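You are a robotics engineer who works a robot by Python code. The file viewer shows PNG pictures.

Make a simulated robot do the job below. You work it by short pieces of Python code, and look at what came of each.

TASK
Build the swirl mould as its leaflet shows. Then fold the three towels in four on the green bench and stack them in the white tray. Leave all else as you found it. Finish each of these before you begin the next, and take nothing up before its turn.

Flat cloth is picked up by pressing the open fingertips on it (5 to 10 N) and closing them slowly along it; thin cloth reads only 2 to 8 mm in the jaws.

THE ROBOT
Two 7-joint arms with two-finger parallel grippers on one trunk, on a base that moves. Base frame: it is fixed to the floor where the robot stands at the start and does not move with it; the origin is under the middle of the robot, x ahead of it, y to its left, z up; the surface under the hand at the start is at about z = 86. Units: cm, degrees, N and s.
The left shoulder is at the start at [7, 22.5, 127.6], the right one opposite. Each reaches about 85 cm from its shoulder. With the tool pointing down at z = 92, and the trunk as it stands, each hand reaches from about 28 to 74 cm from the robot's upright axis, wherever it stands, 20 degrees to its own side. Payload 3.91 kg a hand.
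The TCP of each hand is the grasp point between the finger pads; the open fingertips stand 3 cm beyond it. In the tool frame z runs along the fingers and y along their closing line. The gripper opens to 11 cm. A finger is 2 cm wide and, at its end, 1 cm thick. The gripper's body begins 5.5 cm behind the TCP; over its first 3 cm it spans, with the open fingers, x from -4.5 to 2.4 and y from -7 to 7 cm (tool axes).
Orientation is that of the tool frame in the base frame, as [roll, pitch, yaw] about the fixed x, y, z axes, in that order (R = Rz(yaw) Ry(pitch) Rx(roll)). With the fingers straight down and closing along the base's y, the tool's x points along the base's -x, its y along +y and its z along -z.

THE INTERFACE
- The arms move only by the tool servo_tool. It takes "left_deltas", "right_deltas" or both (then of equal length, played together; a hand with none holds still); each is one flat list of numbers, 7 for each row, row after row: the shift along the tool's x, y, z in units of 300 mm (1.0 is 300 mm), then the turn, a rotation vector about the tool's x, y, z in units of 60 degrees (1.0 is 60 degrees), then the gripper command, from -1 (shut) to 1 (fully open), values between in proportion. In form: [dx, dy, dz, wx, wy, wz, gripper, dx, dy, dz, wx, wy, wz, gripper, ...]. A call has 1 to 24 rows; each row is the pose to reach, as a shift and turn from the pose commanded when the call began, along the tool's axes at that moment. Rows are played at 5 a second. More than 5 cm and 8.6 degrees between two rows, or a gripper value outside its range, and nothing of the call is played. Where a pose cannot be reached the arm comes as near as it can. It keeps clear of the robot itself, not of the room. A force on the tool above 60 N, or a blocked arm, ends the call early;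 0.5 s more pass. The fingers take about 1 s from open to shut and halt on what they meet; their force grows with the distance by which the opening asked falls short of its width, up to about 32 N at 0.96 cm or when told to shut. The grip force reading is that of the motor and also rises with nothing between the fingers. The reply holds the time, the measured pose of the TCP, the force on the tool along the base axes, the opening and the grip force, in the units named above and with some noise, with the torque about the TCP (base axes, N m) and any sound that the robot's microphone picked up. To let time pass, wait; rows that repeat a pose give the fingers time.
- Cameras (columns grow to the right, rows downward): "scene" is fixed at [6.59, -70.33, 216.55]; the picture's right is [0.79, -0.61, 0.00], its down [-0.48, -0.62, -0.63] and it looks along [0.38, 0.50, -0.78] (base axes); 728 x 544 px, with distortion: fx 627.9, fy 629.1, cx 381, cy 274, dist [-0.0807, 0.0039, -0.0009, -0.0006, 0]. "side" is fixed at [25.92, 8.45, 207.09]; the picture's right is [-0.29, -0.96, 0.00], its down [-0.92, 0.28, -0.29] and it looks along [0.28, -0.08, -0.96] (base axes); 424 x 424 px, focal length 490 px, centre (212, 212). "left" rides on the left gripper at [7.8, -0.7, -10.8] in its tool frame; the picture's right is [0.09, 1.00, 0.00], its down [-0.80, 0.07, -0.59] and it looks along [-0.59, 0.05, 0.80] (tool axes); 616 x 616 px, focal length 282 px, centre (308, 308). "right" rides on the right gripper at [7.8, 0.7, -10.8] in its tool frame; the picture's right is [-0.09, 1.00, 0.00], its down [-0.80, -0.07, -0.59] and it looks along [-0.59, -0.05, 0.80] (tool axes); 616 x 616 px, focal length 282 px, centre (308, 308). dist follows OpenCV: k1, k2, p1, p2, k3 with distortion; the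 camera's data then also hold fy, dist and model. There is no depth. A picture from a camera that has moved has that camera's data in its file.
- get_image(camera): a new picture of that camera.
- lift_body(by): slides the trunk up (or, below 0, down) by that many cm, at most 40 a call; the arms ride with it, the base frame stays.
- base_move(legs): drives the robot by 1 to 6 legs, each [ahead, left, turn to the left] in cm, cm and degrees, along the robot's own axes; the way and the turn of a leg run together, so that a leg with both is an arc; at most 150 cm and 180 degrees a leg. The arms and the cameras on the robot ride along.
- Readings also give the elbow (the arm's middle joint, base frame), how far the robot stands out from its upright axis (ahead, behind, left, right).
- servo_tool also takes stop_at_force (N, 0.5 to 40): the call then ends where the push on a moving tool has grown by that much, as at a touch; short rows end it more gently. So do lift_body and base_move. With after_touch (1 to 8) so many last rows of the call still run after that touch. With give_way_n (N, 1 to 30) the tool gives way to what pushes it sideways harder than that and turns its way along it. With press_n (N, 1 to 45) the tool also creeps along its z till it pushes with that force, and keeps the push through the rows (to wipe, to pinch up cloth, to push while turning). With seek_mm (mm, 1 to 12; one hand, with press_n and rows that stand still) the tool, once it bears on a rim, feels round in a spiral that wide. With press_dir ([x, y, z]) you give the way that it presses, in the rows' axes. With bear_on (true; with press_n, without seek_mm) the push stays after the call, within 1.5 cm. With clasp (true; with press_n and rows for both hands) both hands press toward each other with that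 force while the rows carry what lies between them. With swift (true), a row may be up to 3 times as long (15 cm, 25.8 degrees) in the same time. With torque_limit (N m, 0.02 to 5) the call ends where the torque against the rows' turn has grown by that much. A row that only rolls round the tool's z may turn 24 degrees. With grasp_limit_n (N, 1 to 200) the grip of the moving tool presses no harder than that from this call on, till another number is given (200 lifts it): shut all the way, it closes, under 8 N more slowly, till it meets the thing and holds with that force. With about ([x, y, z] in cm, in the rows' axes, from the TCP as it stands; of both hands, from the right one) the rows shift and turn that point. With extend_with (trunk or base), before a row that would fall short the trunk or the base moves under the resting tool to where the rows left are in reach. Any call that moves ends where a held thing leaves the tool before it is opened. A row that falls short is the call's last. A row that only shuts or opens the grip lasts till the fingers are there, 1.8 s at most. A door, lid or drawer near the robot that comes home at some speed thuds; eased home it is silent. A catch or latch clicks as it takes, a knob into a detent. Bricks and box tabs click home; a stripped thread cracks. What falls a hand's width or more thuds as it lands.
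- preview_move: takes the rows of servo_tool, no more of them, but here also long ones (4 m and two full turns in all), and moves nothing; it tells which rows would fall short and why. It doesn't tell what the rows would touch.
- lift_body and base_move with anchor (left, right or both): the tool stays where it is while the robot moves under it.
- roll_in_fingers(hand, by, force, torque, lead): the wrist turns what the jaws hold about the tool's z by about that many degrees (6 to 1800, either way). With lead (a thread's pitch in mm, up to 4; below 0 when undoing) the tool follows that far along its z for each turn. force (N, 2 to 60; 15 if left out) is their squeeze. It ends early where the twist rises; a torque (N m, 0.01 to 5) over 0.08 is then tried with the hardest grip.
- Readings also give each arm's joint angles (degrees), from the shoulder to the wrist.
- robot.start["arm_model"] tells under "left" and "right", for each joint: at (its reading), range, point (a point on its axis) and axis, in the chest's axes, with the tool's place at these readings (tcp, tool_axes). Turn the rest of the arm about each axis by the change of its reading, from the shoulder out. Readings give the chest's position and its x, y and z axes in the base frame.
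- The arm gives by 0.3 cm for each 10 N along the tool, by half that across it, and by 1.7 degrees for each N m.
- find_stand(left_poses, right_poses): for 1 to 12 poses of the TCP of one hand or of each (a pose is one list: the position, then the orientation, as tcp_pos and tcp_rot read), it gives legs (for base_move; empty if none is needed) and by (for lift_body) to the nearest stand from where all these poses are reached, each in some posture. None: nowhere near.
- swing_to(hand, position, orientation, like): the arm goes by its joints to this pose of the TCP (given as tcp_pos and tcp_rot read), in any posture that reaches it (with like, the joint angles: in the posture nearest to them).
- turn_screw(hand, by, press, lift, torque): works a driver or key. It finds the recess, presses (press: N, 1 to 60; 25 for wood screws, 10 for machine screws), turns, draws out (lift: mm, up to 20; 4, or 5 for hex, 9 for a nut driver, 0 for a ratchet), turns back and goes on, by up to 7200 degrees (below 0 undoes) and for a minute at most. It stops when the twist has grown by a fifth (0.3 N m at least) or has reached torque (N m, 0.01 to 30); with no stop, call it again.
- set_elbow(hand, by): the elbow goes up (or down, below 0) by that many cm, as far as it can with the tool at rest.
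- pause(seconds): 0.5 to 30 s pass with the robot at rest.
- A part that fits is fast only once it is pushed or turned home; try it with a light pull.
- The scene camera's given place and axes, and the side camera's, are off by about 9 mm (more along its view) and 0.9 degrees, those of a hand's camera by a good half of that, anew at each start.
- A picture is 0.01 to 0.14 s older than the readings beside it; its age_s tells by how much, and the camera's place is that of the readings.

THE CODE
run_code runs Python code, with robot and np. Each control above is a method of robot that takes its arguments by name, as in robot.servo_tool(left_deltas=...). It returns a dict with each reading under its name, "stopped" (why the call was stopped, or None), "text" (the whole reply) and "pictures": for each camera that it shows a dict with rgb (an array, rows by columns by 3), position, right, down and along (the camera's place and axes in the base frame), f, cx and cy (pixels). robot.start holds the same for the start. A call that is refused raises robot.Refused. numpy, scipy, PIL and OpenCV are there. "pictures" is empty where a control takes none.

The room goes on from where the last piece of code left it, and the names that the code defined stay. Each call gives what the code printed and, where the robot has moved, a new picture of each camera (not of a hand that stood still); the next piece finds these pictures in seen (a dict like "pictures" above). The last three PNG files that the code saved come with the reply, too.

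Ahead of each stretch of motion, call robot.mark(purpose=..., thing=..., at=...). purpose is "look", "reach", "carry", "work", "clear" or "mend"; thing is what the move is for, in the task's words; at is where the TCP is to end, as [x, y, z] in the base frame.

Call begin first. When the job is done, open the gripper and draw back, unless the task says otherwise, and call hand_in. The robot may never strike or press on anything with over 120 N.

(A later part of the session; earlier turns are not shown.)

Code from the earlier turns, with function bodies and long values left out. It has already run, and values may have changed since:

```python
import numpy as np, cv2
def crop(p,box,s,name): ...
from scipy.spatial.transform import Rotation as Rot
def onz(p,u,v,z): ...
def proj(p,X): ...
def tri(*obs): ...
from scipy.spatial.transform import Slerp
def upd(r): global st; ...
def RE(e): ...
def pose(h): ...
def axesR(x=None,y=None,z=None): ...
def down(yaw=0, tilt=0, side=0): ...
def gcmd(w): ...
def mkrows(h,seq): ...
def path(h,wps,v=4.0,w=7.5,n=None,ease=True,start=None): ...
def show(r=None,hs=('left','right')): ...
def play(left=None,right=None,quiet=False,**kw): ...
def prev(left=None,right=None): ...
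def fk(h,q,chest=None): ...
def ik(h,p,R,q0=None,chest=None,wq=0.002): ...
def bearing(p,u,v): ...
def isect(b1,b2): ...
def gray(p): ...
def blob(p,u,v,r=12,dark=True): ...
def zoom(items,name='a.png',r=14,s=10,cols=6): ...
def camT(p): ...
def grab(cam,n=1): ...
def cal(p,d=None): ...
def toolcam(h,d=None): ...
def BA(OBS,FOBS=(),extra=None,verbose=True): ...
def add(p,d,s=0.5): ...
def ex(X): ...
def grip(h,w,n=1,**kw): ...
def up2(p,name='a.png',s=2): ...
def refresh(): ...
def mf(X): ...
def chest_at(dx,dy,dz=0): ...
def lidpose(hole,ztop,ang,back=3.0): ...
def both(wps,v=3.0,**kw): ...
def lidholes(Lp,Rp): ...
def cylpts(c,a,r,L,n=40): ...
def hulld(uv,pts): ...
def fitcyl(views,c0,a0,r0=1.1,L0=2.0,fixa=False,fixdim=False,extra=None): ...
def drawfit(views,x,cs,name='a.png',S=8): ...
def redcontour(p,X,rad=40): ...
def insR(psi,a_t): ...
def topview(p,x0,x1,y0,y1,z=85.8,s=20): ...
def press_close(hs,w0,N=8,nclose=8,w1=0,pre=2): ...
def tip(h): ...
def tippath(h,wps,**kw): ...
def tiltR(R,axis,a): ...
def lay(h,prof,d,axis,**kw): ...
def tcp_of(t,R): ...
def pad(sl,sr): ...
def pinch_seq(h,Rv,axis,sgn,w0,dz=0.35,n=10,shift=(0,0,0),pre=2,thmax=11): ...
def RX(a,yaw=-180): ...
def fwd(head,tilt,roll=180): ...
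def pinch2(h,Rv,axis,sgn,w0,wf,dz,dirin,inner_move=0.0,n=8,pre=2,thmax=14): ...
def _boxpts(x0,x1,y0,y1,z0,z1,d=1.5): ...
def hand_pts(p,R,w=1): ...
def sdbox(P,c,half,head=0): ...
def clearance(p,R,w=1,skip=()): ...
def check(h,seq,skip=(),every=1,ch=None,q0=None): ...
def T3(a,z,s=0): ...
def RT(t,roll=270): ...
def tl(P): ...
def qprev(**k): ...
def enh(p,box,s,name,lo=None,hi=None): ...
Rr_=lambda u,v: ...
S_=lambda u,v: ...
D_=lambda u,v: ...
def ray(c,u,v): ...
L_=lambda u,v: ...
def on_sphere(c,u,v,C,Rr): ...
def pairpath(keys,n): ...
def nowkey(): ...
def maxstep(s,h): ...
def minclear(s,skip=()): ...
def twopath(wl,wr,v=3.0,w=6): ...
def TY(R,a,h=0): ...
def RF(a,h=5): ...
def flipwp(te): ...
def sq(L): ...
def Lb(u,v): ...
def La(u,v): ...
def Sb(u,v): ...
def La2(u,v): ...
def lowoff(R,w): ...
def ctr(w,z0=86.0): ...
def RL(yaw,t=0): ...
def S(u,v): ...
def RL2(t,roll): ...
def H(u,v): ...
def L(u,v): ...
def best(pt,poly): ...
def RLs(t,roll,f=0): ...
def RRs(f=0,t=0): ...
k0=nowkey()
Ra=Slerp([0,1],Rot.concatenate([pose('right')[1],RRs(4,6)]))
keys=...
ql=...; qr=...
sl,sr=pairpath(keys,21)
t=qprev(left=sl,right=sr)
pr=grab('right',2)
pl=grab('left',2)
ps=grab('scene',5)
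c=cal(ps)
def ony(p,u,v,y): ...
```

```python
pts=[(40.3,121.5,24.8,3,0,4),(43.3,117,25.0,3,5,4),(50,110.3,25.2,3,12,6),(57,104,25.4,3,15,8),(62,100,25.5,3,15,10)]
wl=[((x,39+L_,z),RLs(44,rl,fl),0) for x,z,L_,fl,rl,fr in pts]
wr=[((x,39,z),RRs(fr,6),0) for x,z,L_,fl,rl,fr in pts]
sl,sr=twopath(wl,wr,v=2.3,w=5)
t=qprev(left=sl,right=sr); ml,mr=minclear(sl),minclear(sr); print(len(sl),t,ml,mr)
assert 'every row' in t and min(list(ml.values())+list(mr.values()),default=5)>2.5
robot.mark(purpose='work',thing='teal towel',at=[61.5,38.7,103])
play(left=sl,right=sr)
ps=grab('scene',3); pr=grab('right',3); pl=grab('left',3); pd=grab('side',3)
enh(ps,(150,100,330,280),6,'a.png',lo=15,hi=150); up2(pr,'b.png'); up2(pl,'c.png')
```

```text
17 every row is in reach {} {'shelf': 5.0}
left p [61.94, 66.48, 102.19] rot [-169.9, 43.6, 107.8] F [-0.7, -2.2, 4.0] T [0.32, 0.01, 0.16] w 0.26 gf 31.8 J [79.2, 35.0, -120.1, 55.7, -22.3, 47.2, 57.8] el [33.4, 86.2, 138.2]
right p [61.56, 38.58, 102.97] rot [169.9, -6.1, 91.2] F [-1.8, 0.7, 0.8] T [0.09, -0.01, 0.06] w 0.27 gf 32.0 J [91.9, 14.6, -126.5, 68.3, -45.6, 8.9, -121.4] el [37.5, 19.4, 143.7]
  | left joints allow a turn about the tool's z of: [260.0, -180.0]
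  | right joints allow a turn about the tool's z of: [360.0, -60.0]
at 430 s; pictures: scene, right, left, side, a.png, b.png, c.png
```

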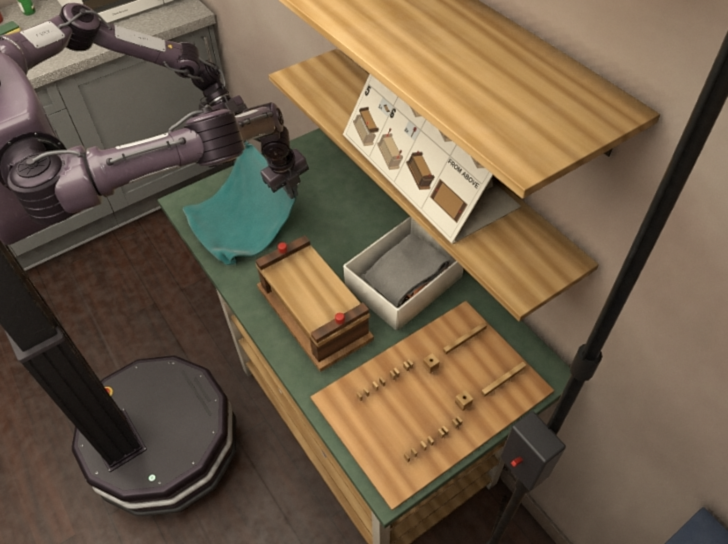

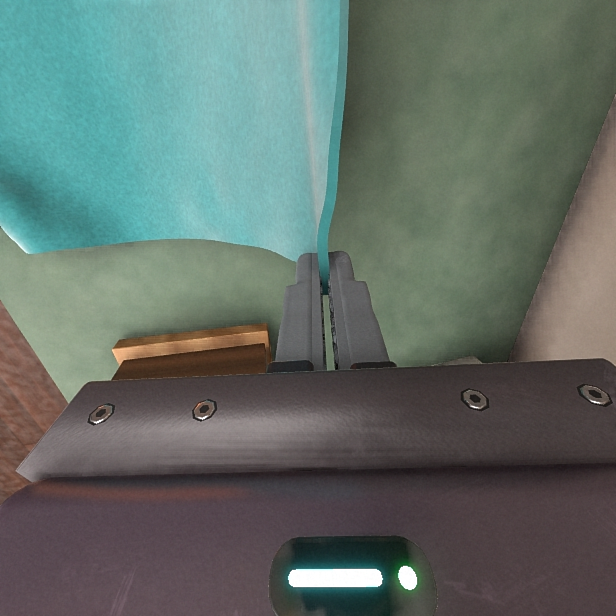

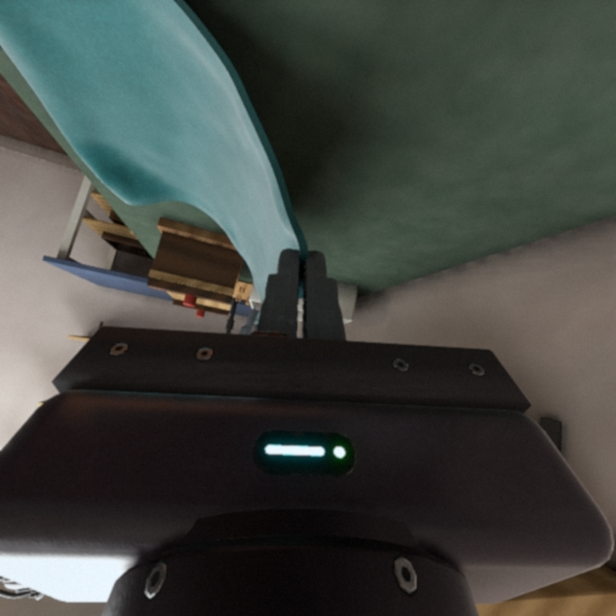

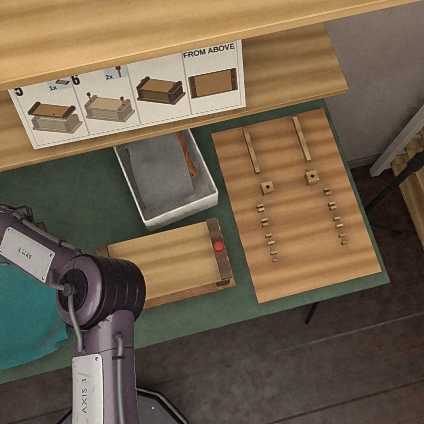

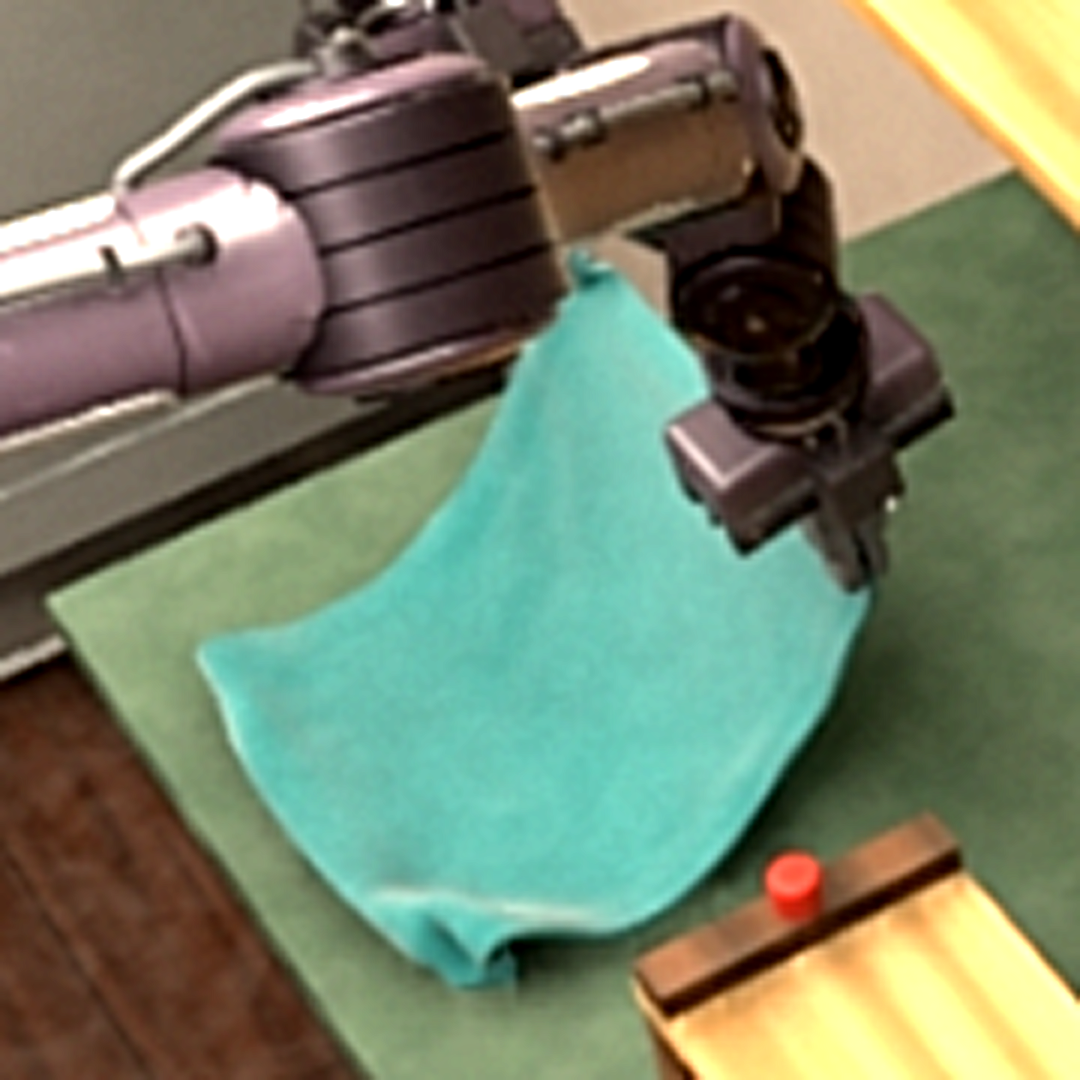

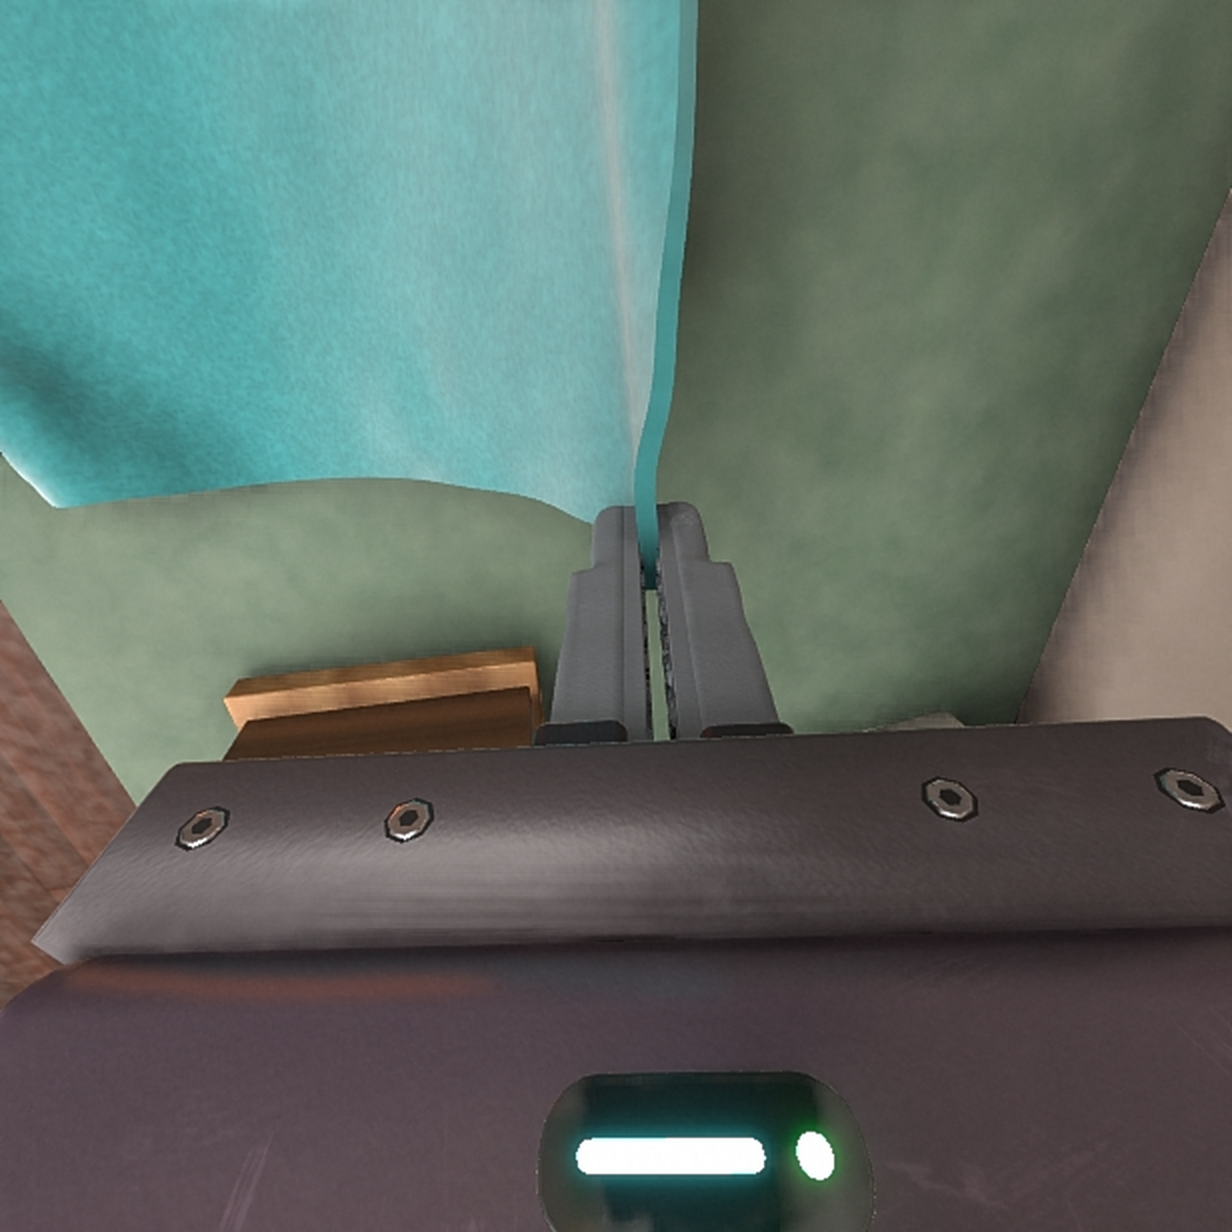

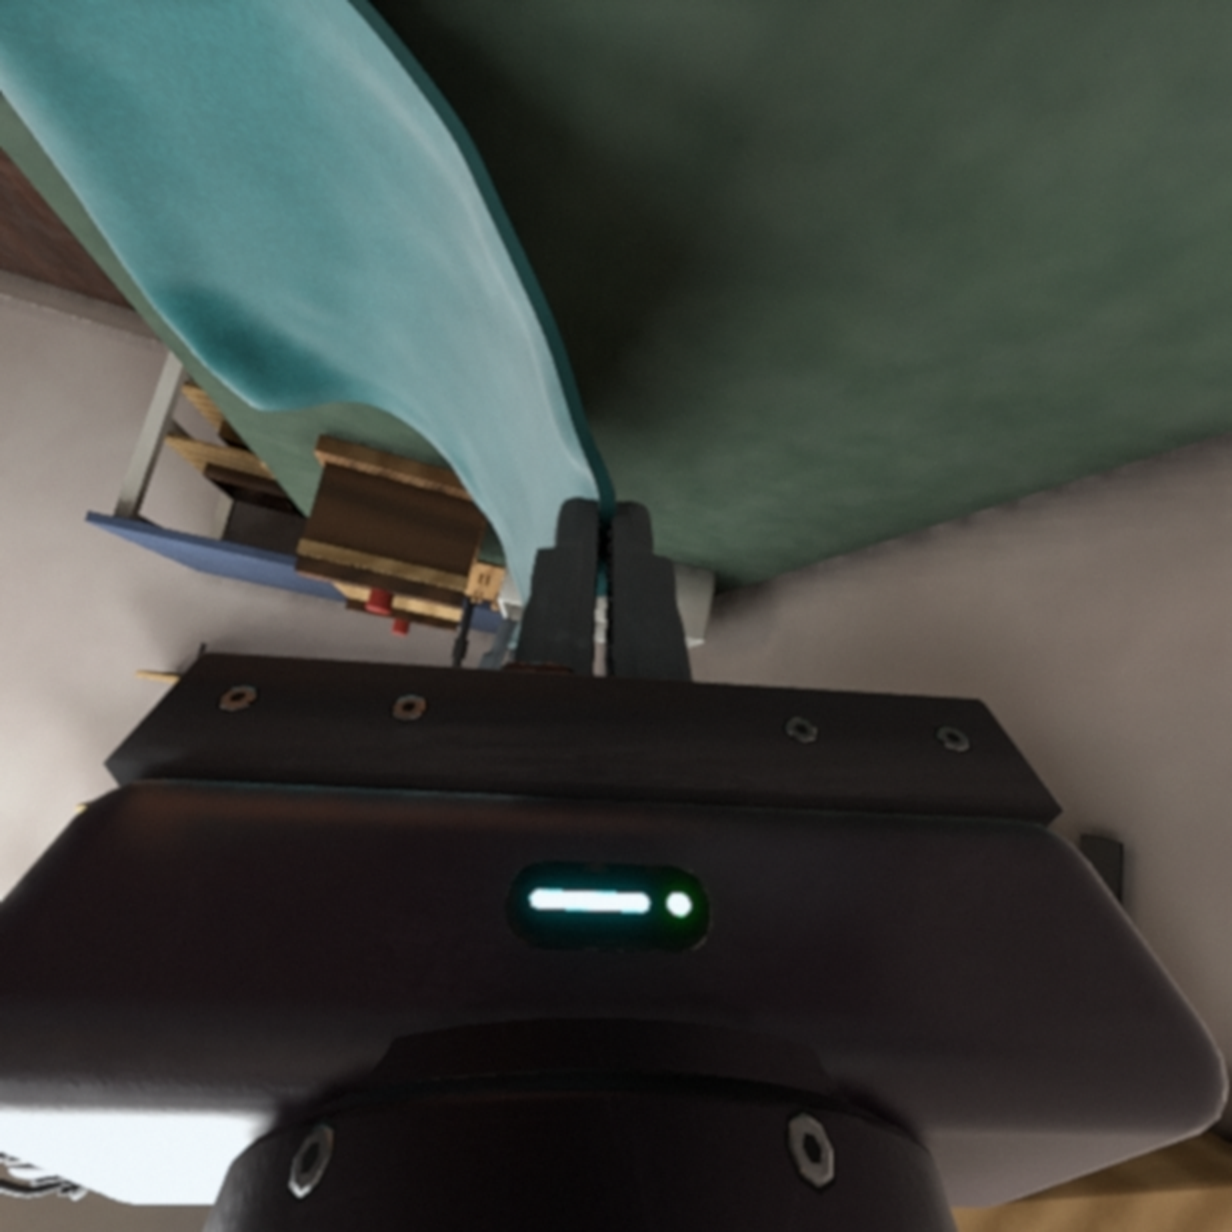

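```python
ps=grab('scene',8); pd=grab('side',6)
enh(ps,(200,235,260,275),18,'a.png',lo=15,hi=150); enh(pd,(0,310,90,380),12,'b.png',lo=10,hi=130)
c=cal(ps)
for nm,(u,v) in dict(B=(198,653),e1=(235,755),e2=(300,850),e3=(380,930),e4=(450,985),e5=(512,980),t=(490,950),r=(620,932)).items():
    print(nm,onz(c,150+u/6,100+v/6,86.4).round(1),onz(c,150+u/6,100+v/6,88.4).round(1))
```

```text
B [39.8 66.6 86.4] [39.3 64.5 88.4]
e1 [38.1 59.3 86.4] [37.6 57.3 88.4]
e2 [37.8 51.9 86.4] [37.3 50.  88.4]
e3 [38.4 45.3 86.4] [37.9 43.5 88.4]
e4 [39.4 40.4 86.4] [38.8 38.7 88.4]
e5 [41.7 38.9 86.4] [41.2 37.3 88.4]
t [41.8 41.1 86.4] [41.3 39.4 88.4]
r [47.  38.4 86.4] [46.4 36.7 88.4]
at 430 s; pictures: a.png, b.png
```

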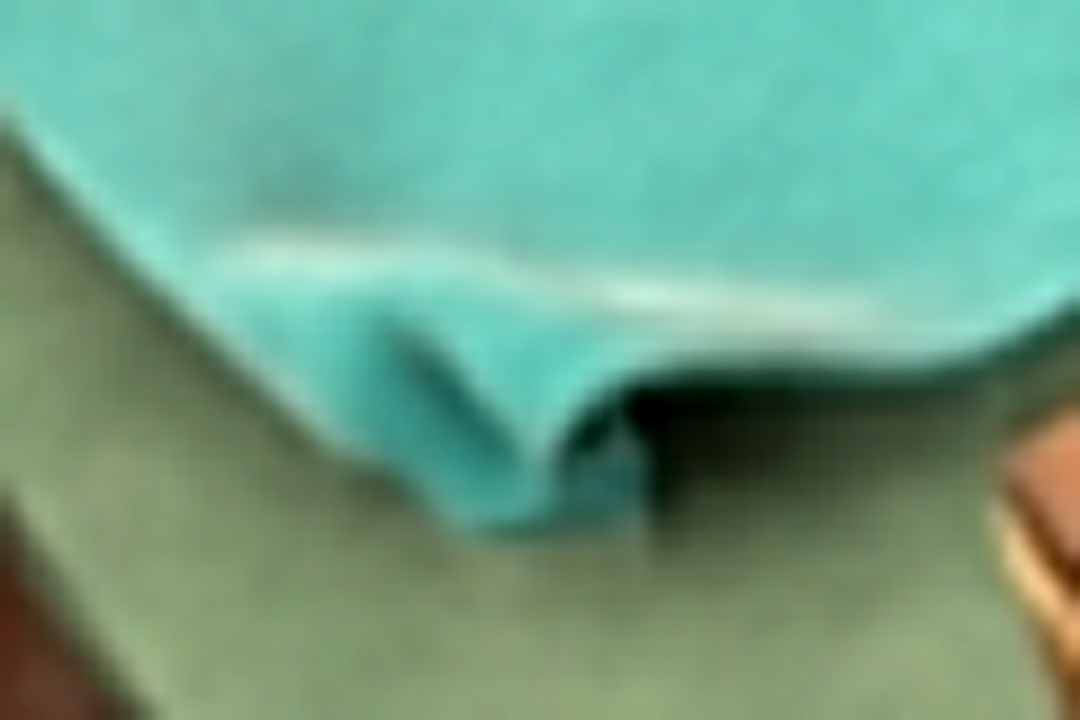

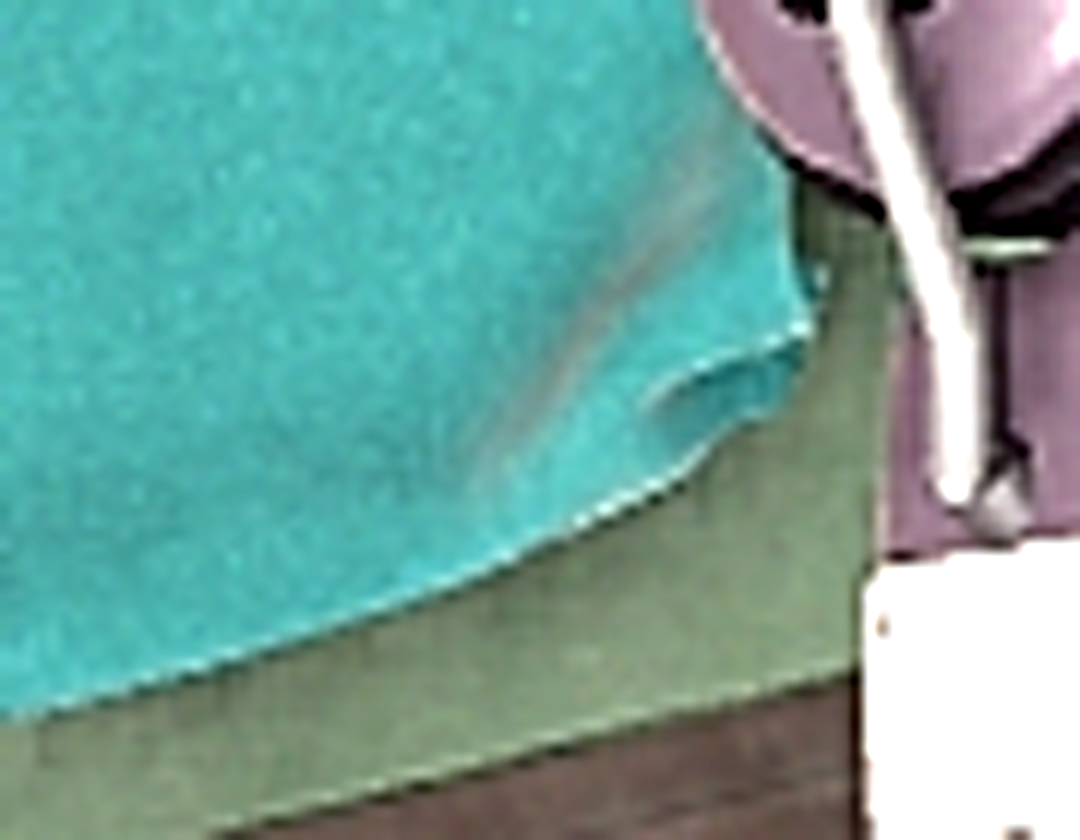

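```python
pts=[(63.6,103.5,25.6,3,15,12),(64.2,108,25.6,3,15,14)]
wl=[((x,39+L_,z),RLs(44,rl,fl),0) for x,z,L_,fl,rl,fr in pts]
wr=[((x,39,z),RRs(fr,6),0) for x,z,L_,fl,rl,fr in pts]
sl,sr=twopath(wl,wr,v=1.8,w=5)
t=qprev(left=sl,right=sr); ml,mr=minclear(sl),minclear(sr); print(len(sl),t,ml,mr)
assert 'every row' in t and min(list(ml.values())+list(mr.values()),default=5)>2
robot.mark(purpose='mend',thing='teal towel',at=[63.5,38.7,111])
play(left=sl,right=sr)
ps=grab('scene',5); pd=grab('side',4)
enh(ps,(170,140,310,280),8,'a.png',lo=15,hi=150); enh(pd,(0,270,110,380),9,'b.png',lo=10,hi=130)
```

```text
7 every row is in reach {} {'shelf': 1.7, 'leaflet': 4.5}
Traceback (most recent call last):
  File "code191", line 6, in <module>
    assert 'every row' in t and min(list(ml.values())+list(mr.values()),default=5)>2
           ^^^^^^^^^^^^^^^^^^^^^^^^^^^^^^^^^^^^^^^^^^^^^^^^^^^^^^^^^^^^^^^^^^^^^^^^^
AssertionError
at 430 s; pictures: scene, side
```

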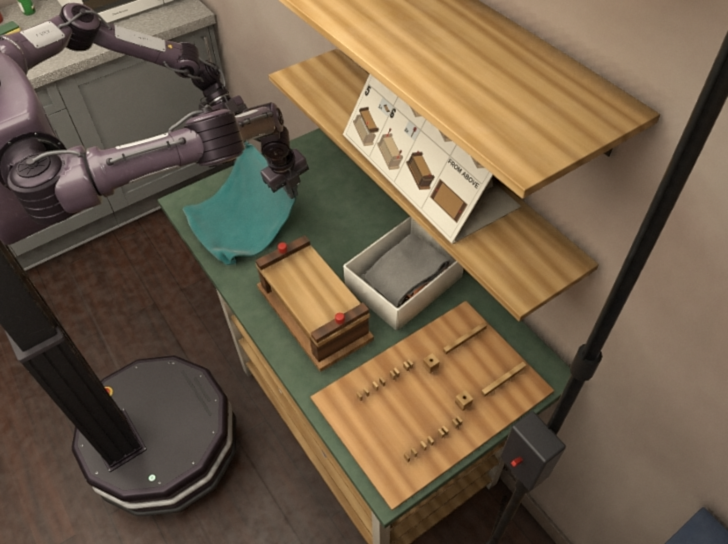

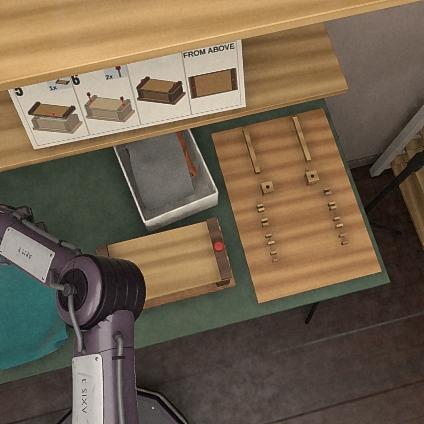

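```python
pts=[(62.8,104,25.6,3,15,13),(63.0,109,25.6,3,15,16)]
wl=[((x,39+L_,z),RLs(44,rl,fl),0) for x,z,L_,fl,rl,fr in pts]
wr=[((x,39,z),RRs(fr,6),0) for x,z,L_,fl,rl,fr in pts]
sl,sr=twopath(wl,wr,v=1.8,w=5)
t=qprev(left=sl,right=sr); ml,mr=minclear(sl),minclear(sr); print(len(sl),t,ml,mr)
assert 'every row' in t and min(list(ml.values())+list(mr.values()),default=5)>2
robot.mark(purpose='mend',thing='teal towel',at=[62.2,38.7,112])
play(left=sl,right=sr)
ps=grab('scene',5); pd=grab('side',4)
enh(ps,(170,140,310,280),8,'a.png',lo=15,hi=150); enh(pd,(0,270,110,380),9,'b.png',lo=10,hi=130)
```

```text
7 every row is in reach {} {'shelf': 3.0}
left p [62.91, 66.67, 111.12] rot [-170.0, 43.0, 107.8] F [-1.0, -0.4, 2.5] T [0.06, -0.03, 0.09] w 0.26 gf 32.2 J [90.8, 39.9, -119.4, 64.9, -31.4, 47.0, 58.9] el [32.6, 88.4, 143.3]
right p [62.15, 38.77, 111.9] rot [164.0, -5.5, 91.7] F [-2.2, 1.1, -0.7] T [0.16, -0.07, -0.13] w 0.27 gf 31.8 J [102.5, 19.9, -123.1, 80.4, -50.3, 4.8, -118.0] el [36.3, 16.8, 149.1]
  | left joints allow a turn about the tool's z of: [250.0, -150.0]
  | right joints allow a turn about the tool's z of: [320.0, -70.0]
at 432 s; pictures: scene, right, left, side, a.png, b.png
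```

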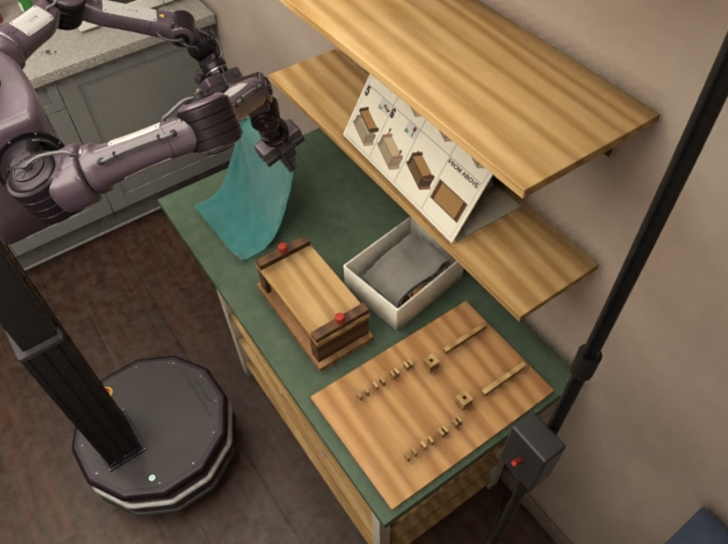

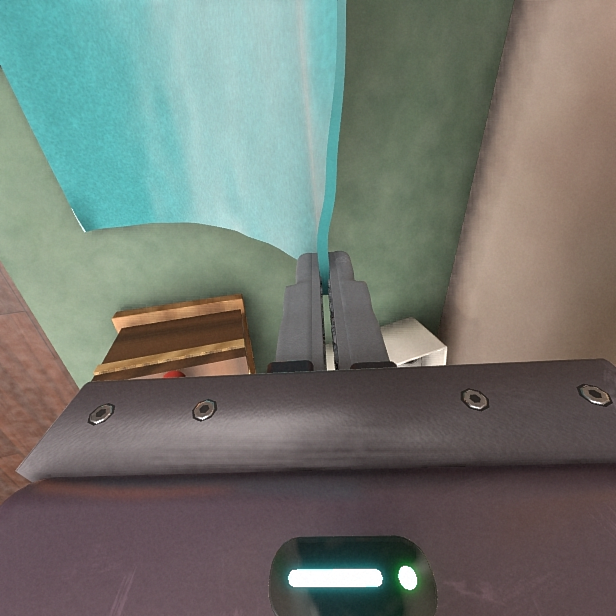

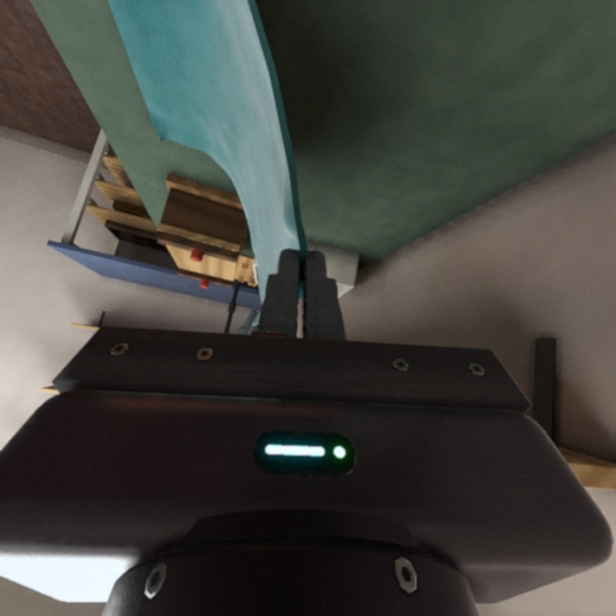

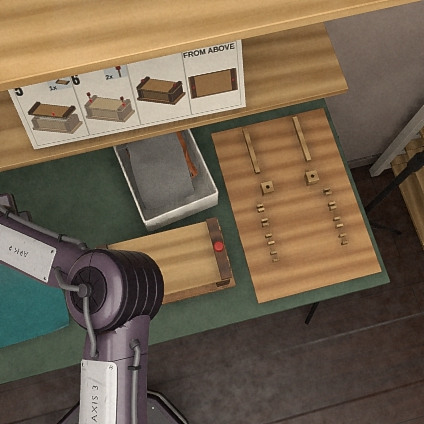

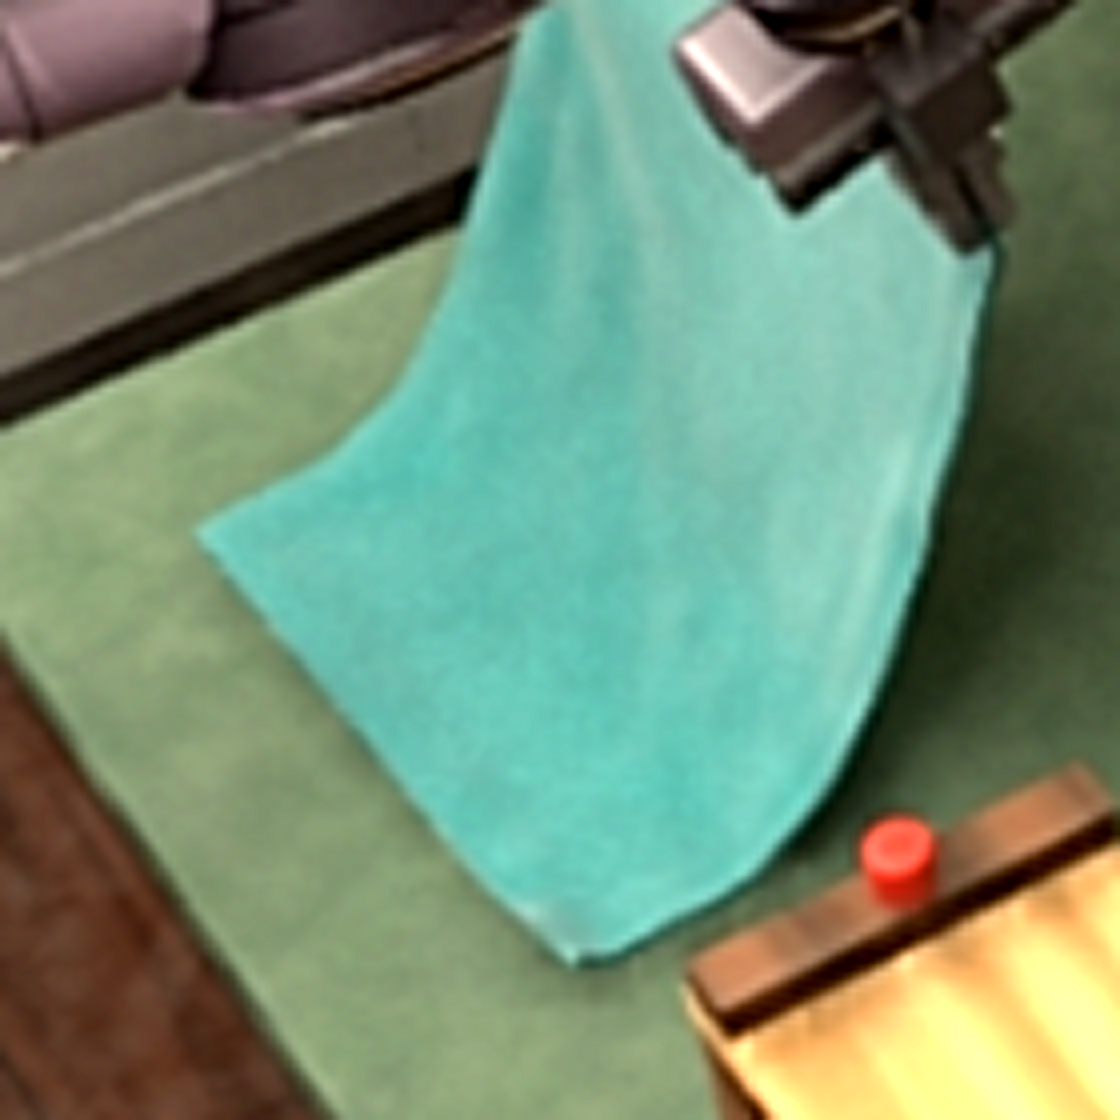

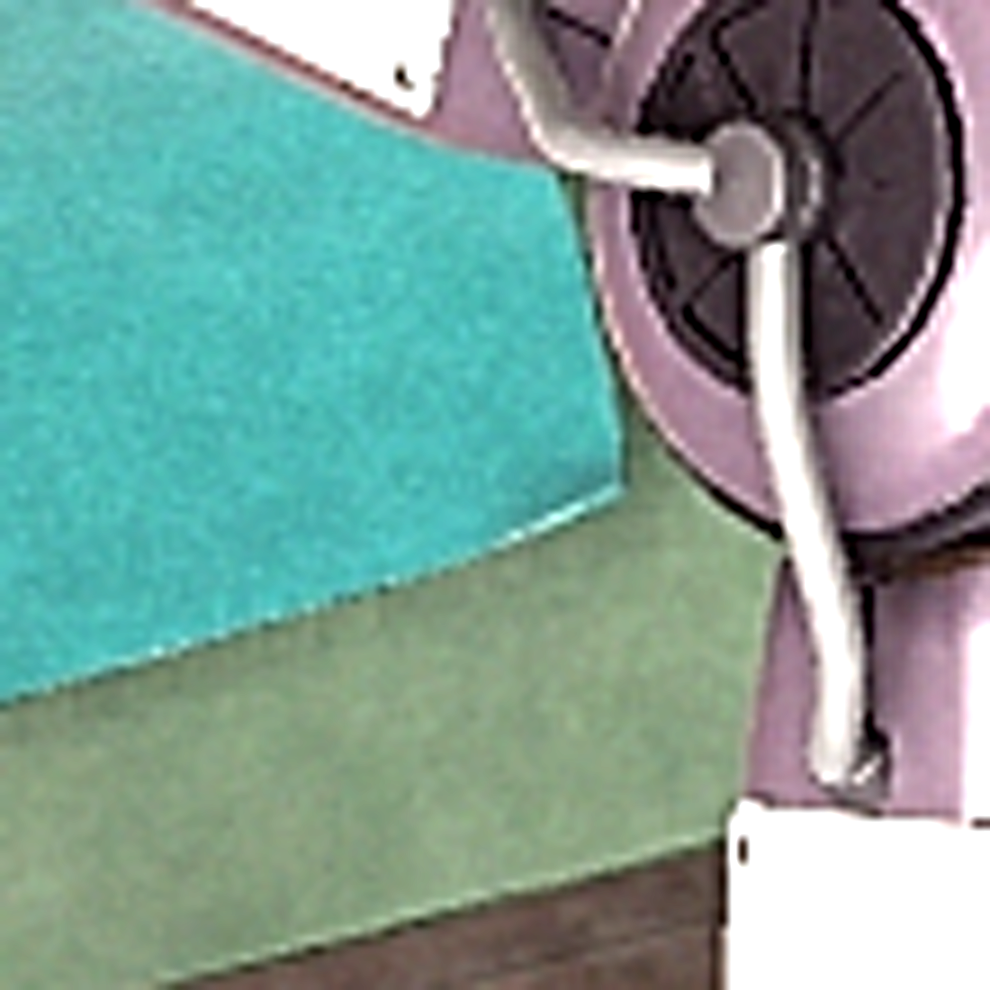

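```python
pr=grab('right',5); pl=grab('left',6); ps=grab('scene',8)
enh(pr,(45,170,135,250),11,'a.png'); enh(pl,(125,95,205,165),12,'b.png'); enh(ps,(220,240,268,272),20,'c.png',lo=15,hi=150)
c=cal(ps); h=cal(pr); l=cal(pl); d=cal(pd)
for nm,(u,v) in dict(B=(197,533),e1=(300,665),e2=(420,810),e3=(500,900),C=(575,967),r1=(640,945),r2=(745,885),l1=(320,460)).items():
    print(nm,onz(c,170+u/8,140+v/8,86.4).round(1))
print(tri((c,170+575/8,140+967/8),(h,86,232),(d,627/9,270+490/9)))
print([onz(d,u/9,270+v/9,86.4).round(1) for u,v in ((0,705),(220,640),(440,572),(627,490),(625,440),(585,270))])
```

```text
B [42.9 65.2 86.4]
e1 [42.8 57.  86.4]
e2 [42.8 48.2 86.4]
e3 [43.  42.8 86.4]
C [43.6 38.6 86.4]
r1 [45.8 38.1 86.4]
r2 [50.1 38.2 86.4]
l1 [48.3 65.8 86.4]
(array([43.57, 38.22, 86.78]), [0.12, 0.07, 0.06])
[array([42.9, 55.2, 86.4]), array([42.9, 49.4, 86.4]), array([43. , 43.5, 86.4]), array([43.7, 38.3, 86.4]), array([45. , 38.1, 86.4]), array([49.7, 38.2, 86.4])]
at 432 s; pictures: a.png, b.png, c.png
```

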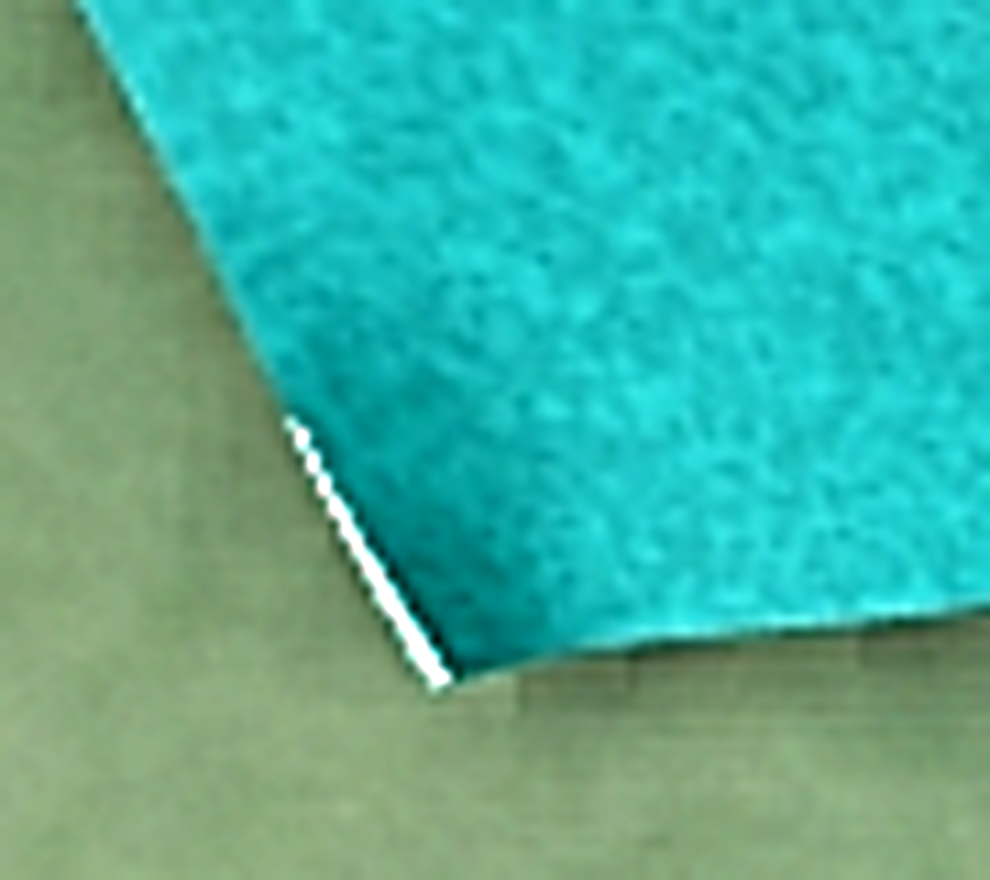

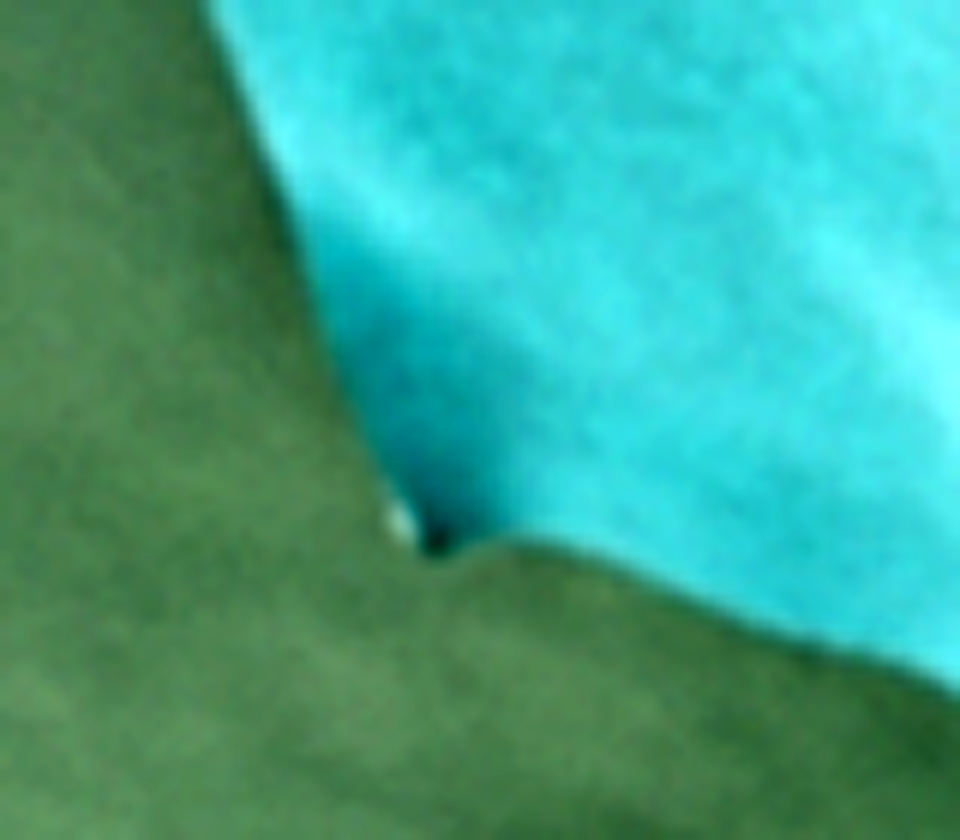

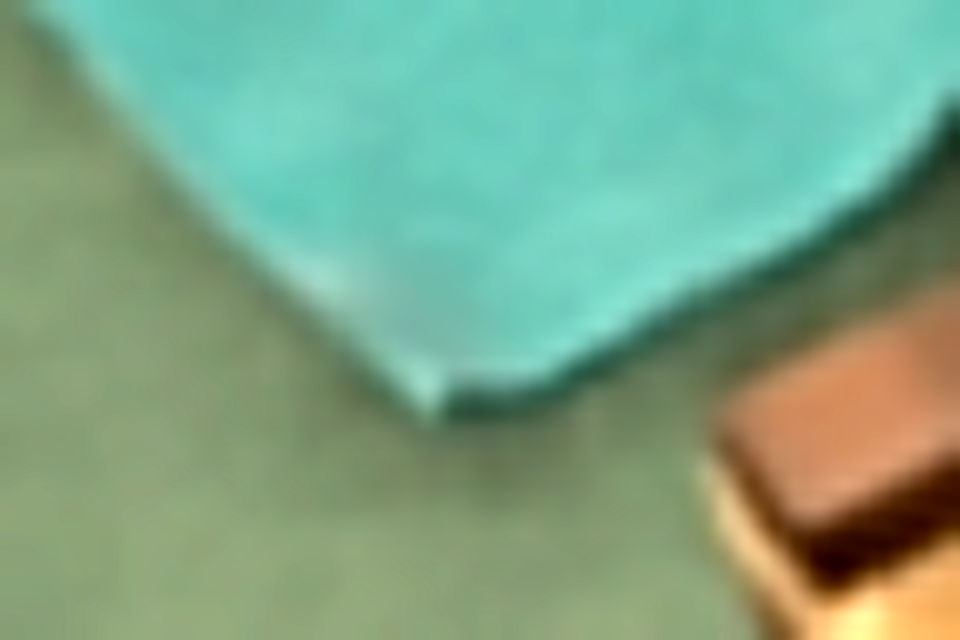

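```python
pts=[(61.7,104,25.2,0,17,0),(57.5,101.3,25.0,-22,21,0.1),(52.5,97.3,24.8,-48,26,0.3),(48,92.6,24.7,-73,30,0.6),(45.2,88.4,24.6,-90,32,0.8)]
wl=[((x-dx,39.2+L_,z+0.15),RLs(44,rl,0),0) for x,z,L_,rl,fr,dx in pts]
wr=[((x,39.2,z),RRs(fr,3),0) for x,z,L_,rl,fr,dx in pts]
sl,sr=twopath(wl,wr,v=2.3,w=6.3)
t=qprev(left=sl,right=sr); ml,mr=minclear(sl),minclear(sr); print(len(sl),maxstep(sl,'left'),t,ml,mr)
assert 'every row' in t and min(list(ml.values())+list(mr.values()),default=5)>1.2
robot.mark(purpose='work',thing='teal towel',at=[43.6,39.1,90.9])
play(left=sl,right=sr)
ps=grab('scene',3); pr=grab('right',3); pl=grab('left',3); pd=grab('side',3)
enh(ps,(170,140,310,280),8,'a.png',lo=15,hi=150); up2(pr,'b.png'); up2(pl,'c.png')
```

```text
19 [2.2 5.9] every row is in reach {'bench': 1.5} {'shelf': 3.5, 'bench': 1.6}
left p [44.31, 65.94, 90.82] rot [136.2, 0.0, 0.1] F [-0.6, 1.0, 3.8] T [0.19, 0.06, 0.13] w 0.26 gf 32.2 J [66.4, 47.5, -124.1, 78.8, -10.7, 29.1, -51.1] el [27.7, 91.5, 134.4]
right p [43.6, 39.08, 90.83] rot [148.1, -2.6, 91.4] F [-1.7, -0.9, 0.6] T [0.27, -0.06, 0.21] w 0.27 gf 32.4 J [69.1, 26.5, -129.0, 98.0, -19.8, -51.1, -128.4] el [33.3, 13.4, 133.0]
  | left joints allow a turn about the tool's z of: [130.0, -270.0]
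  | right joints allow a turn about the tool's z of: [340.0, -70.0]
at 436 s; pictures: scene, right, left, side, a.png, b.png, c.png
```

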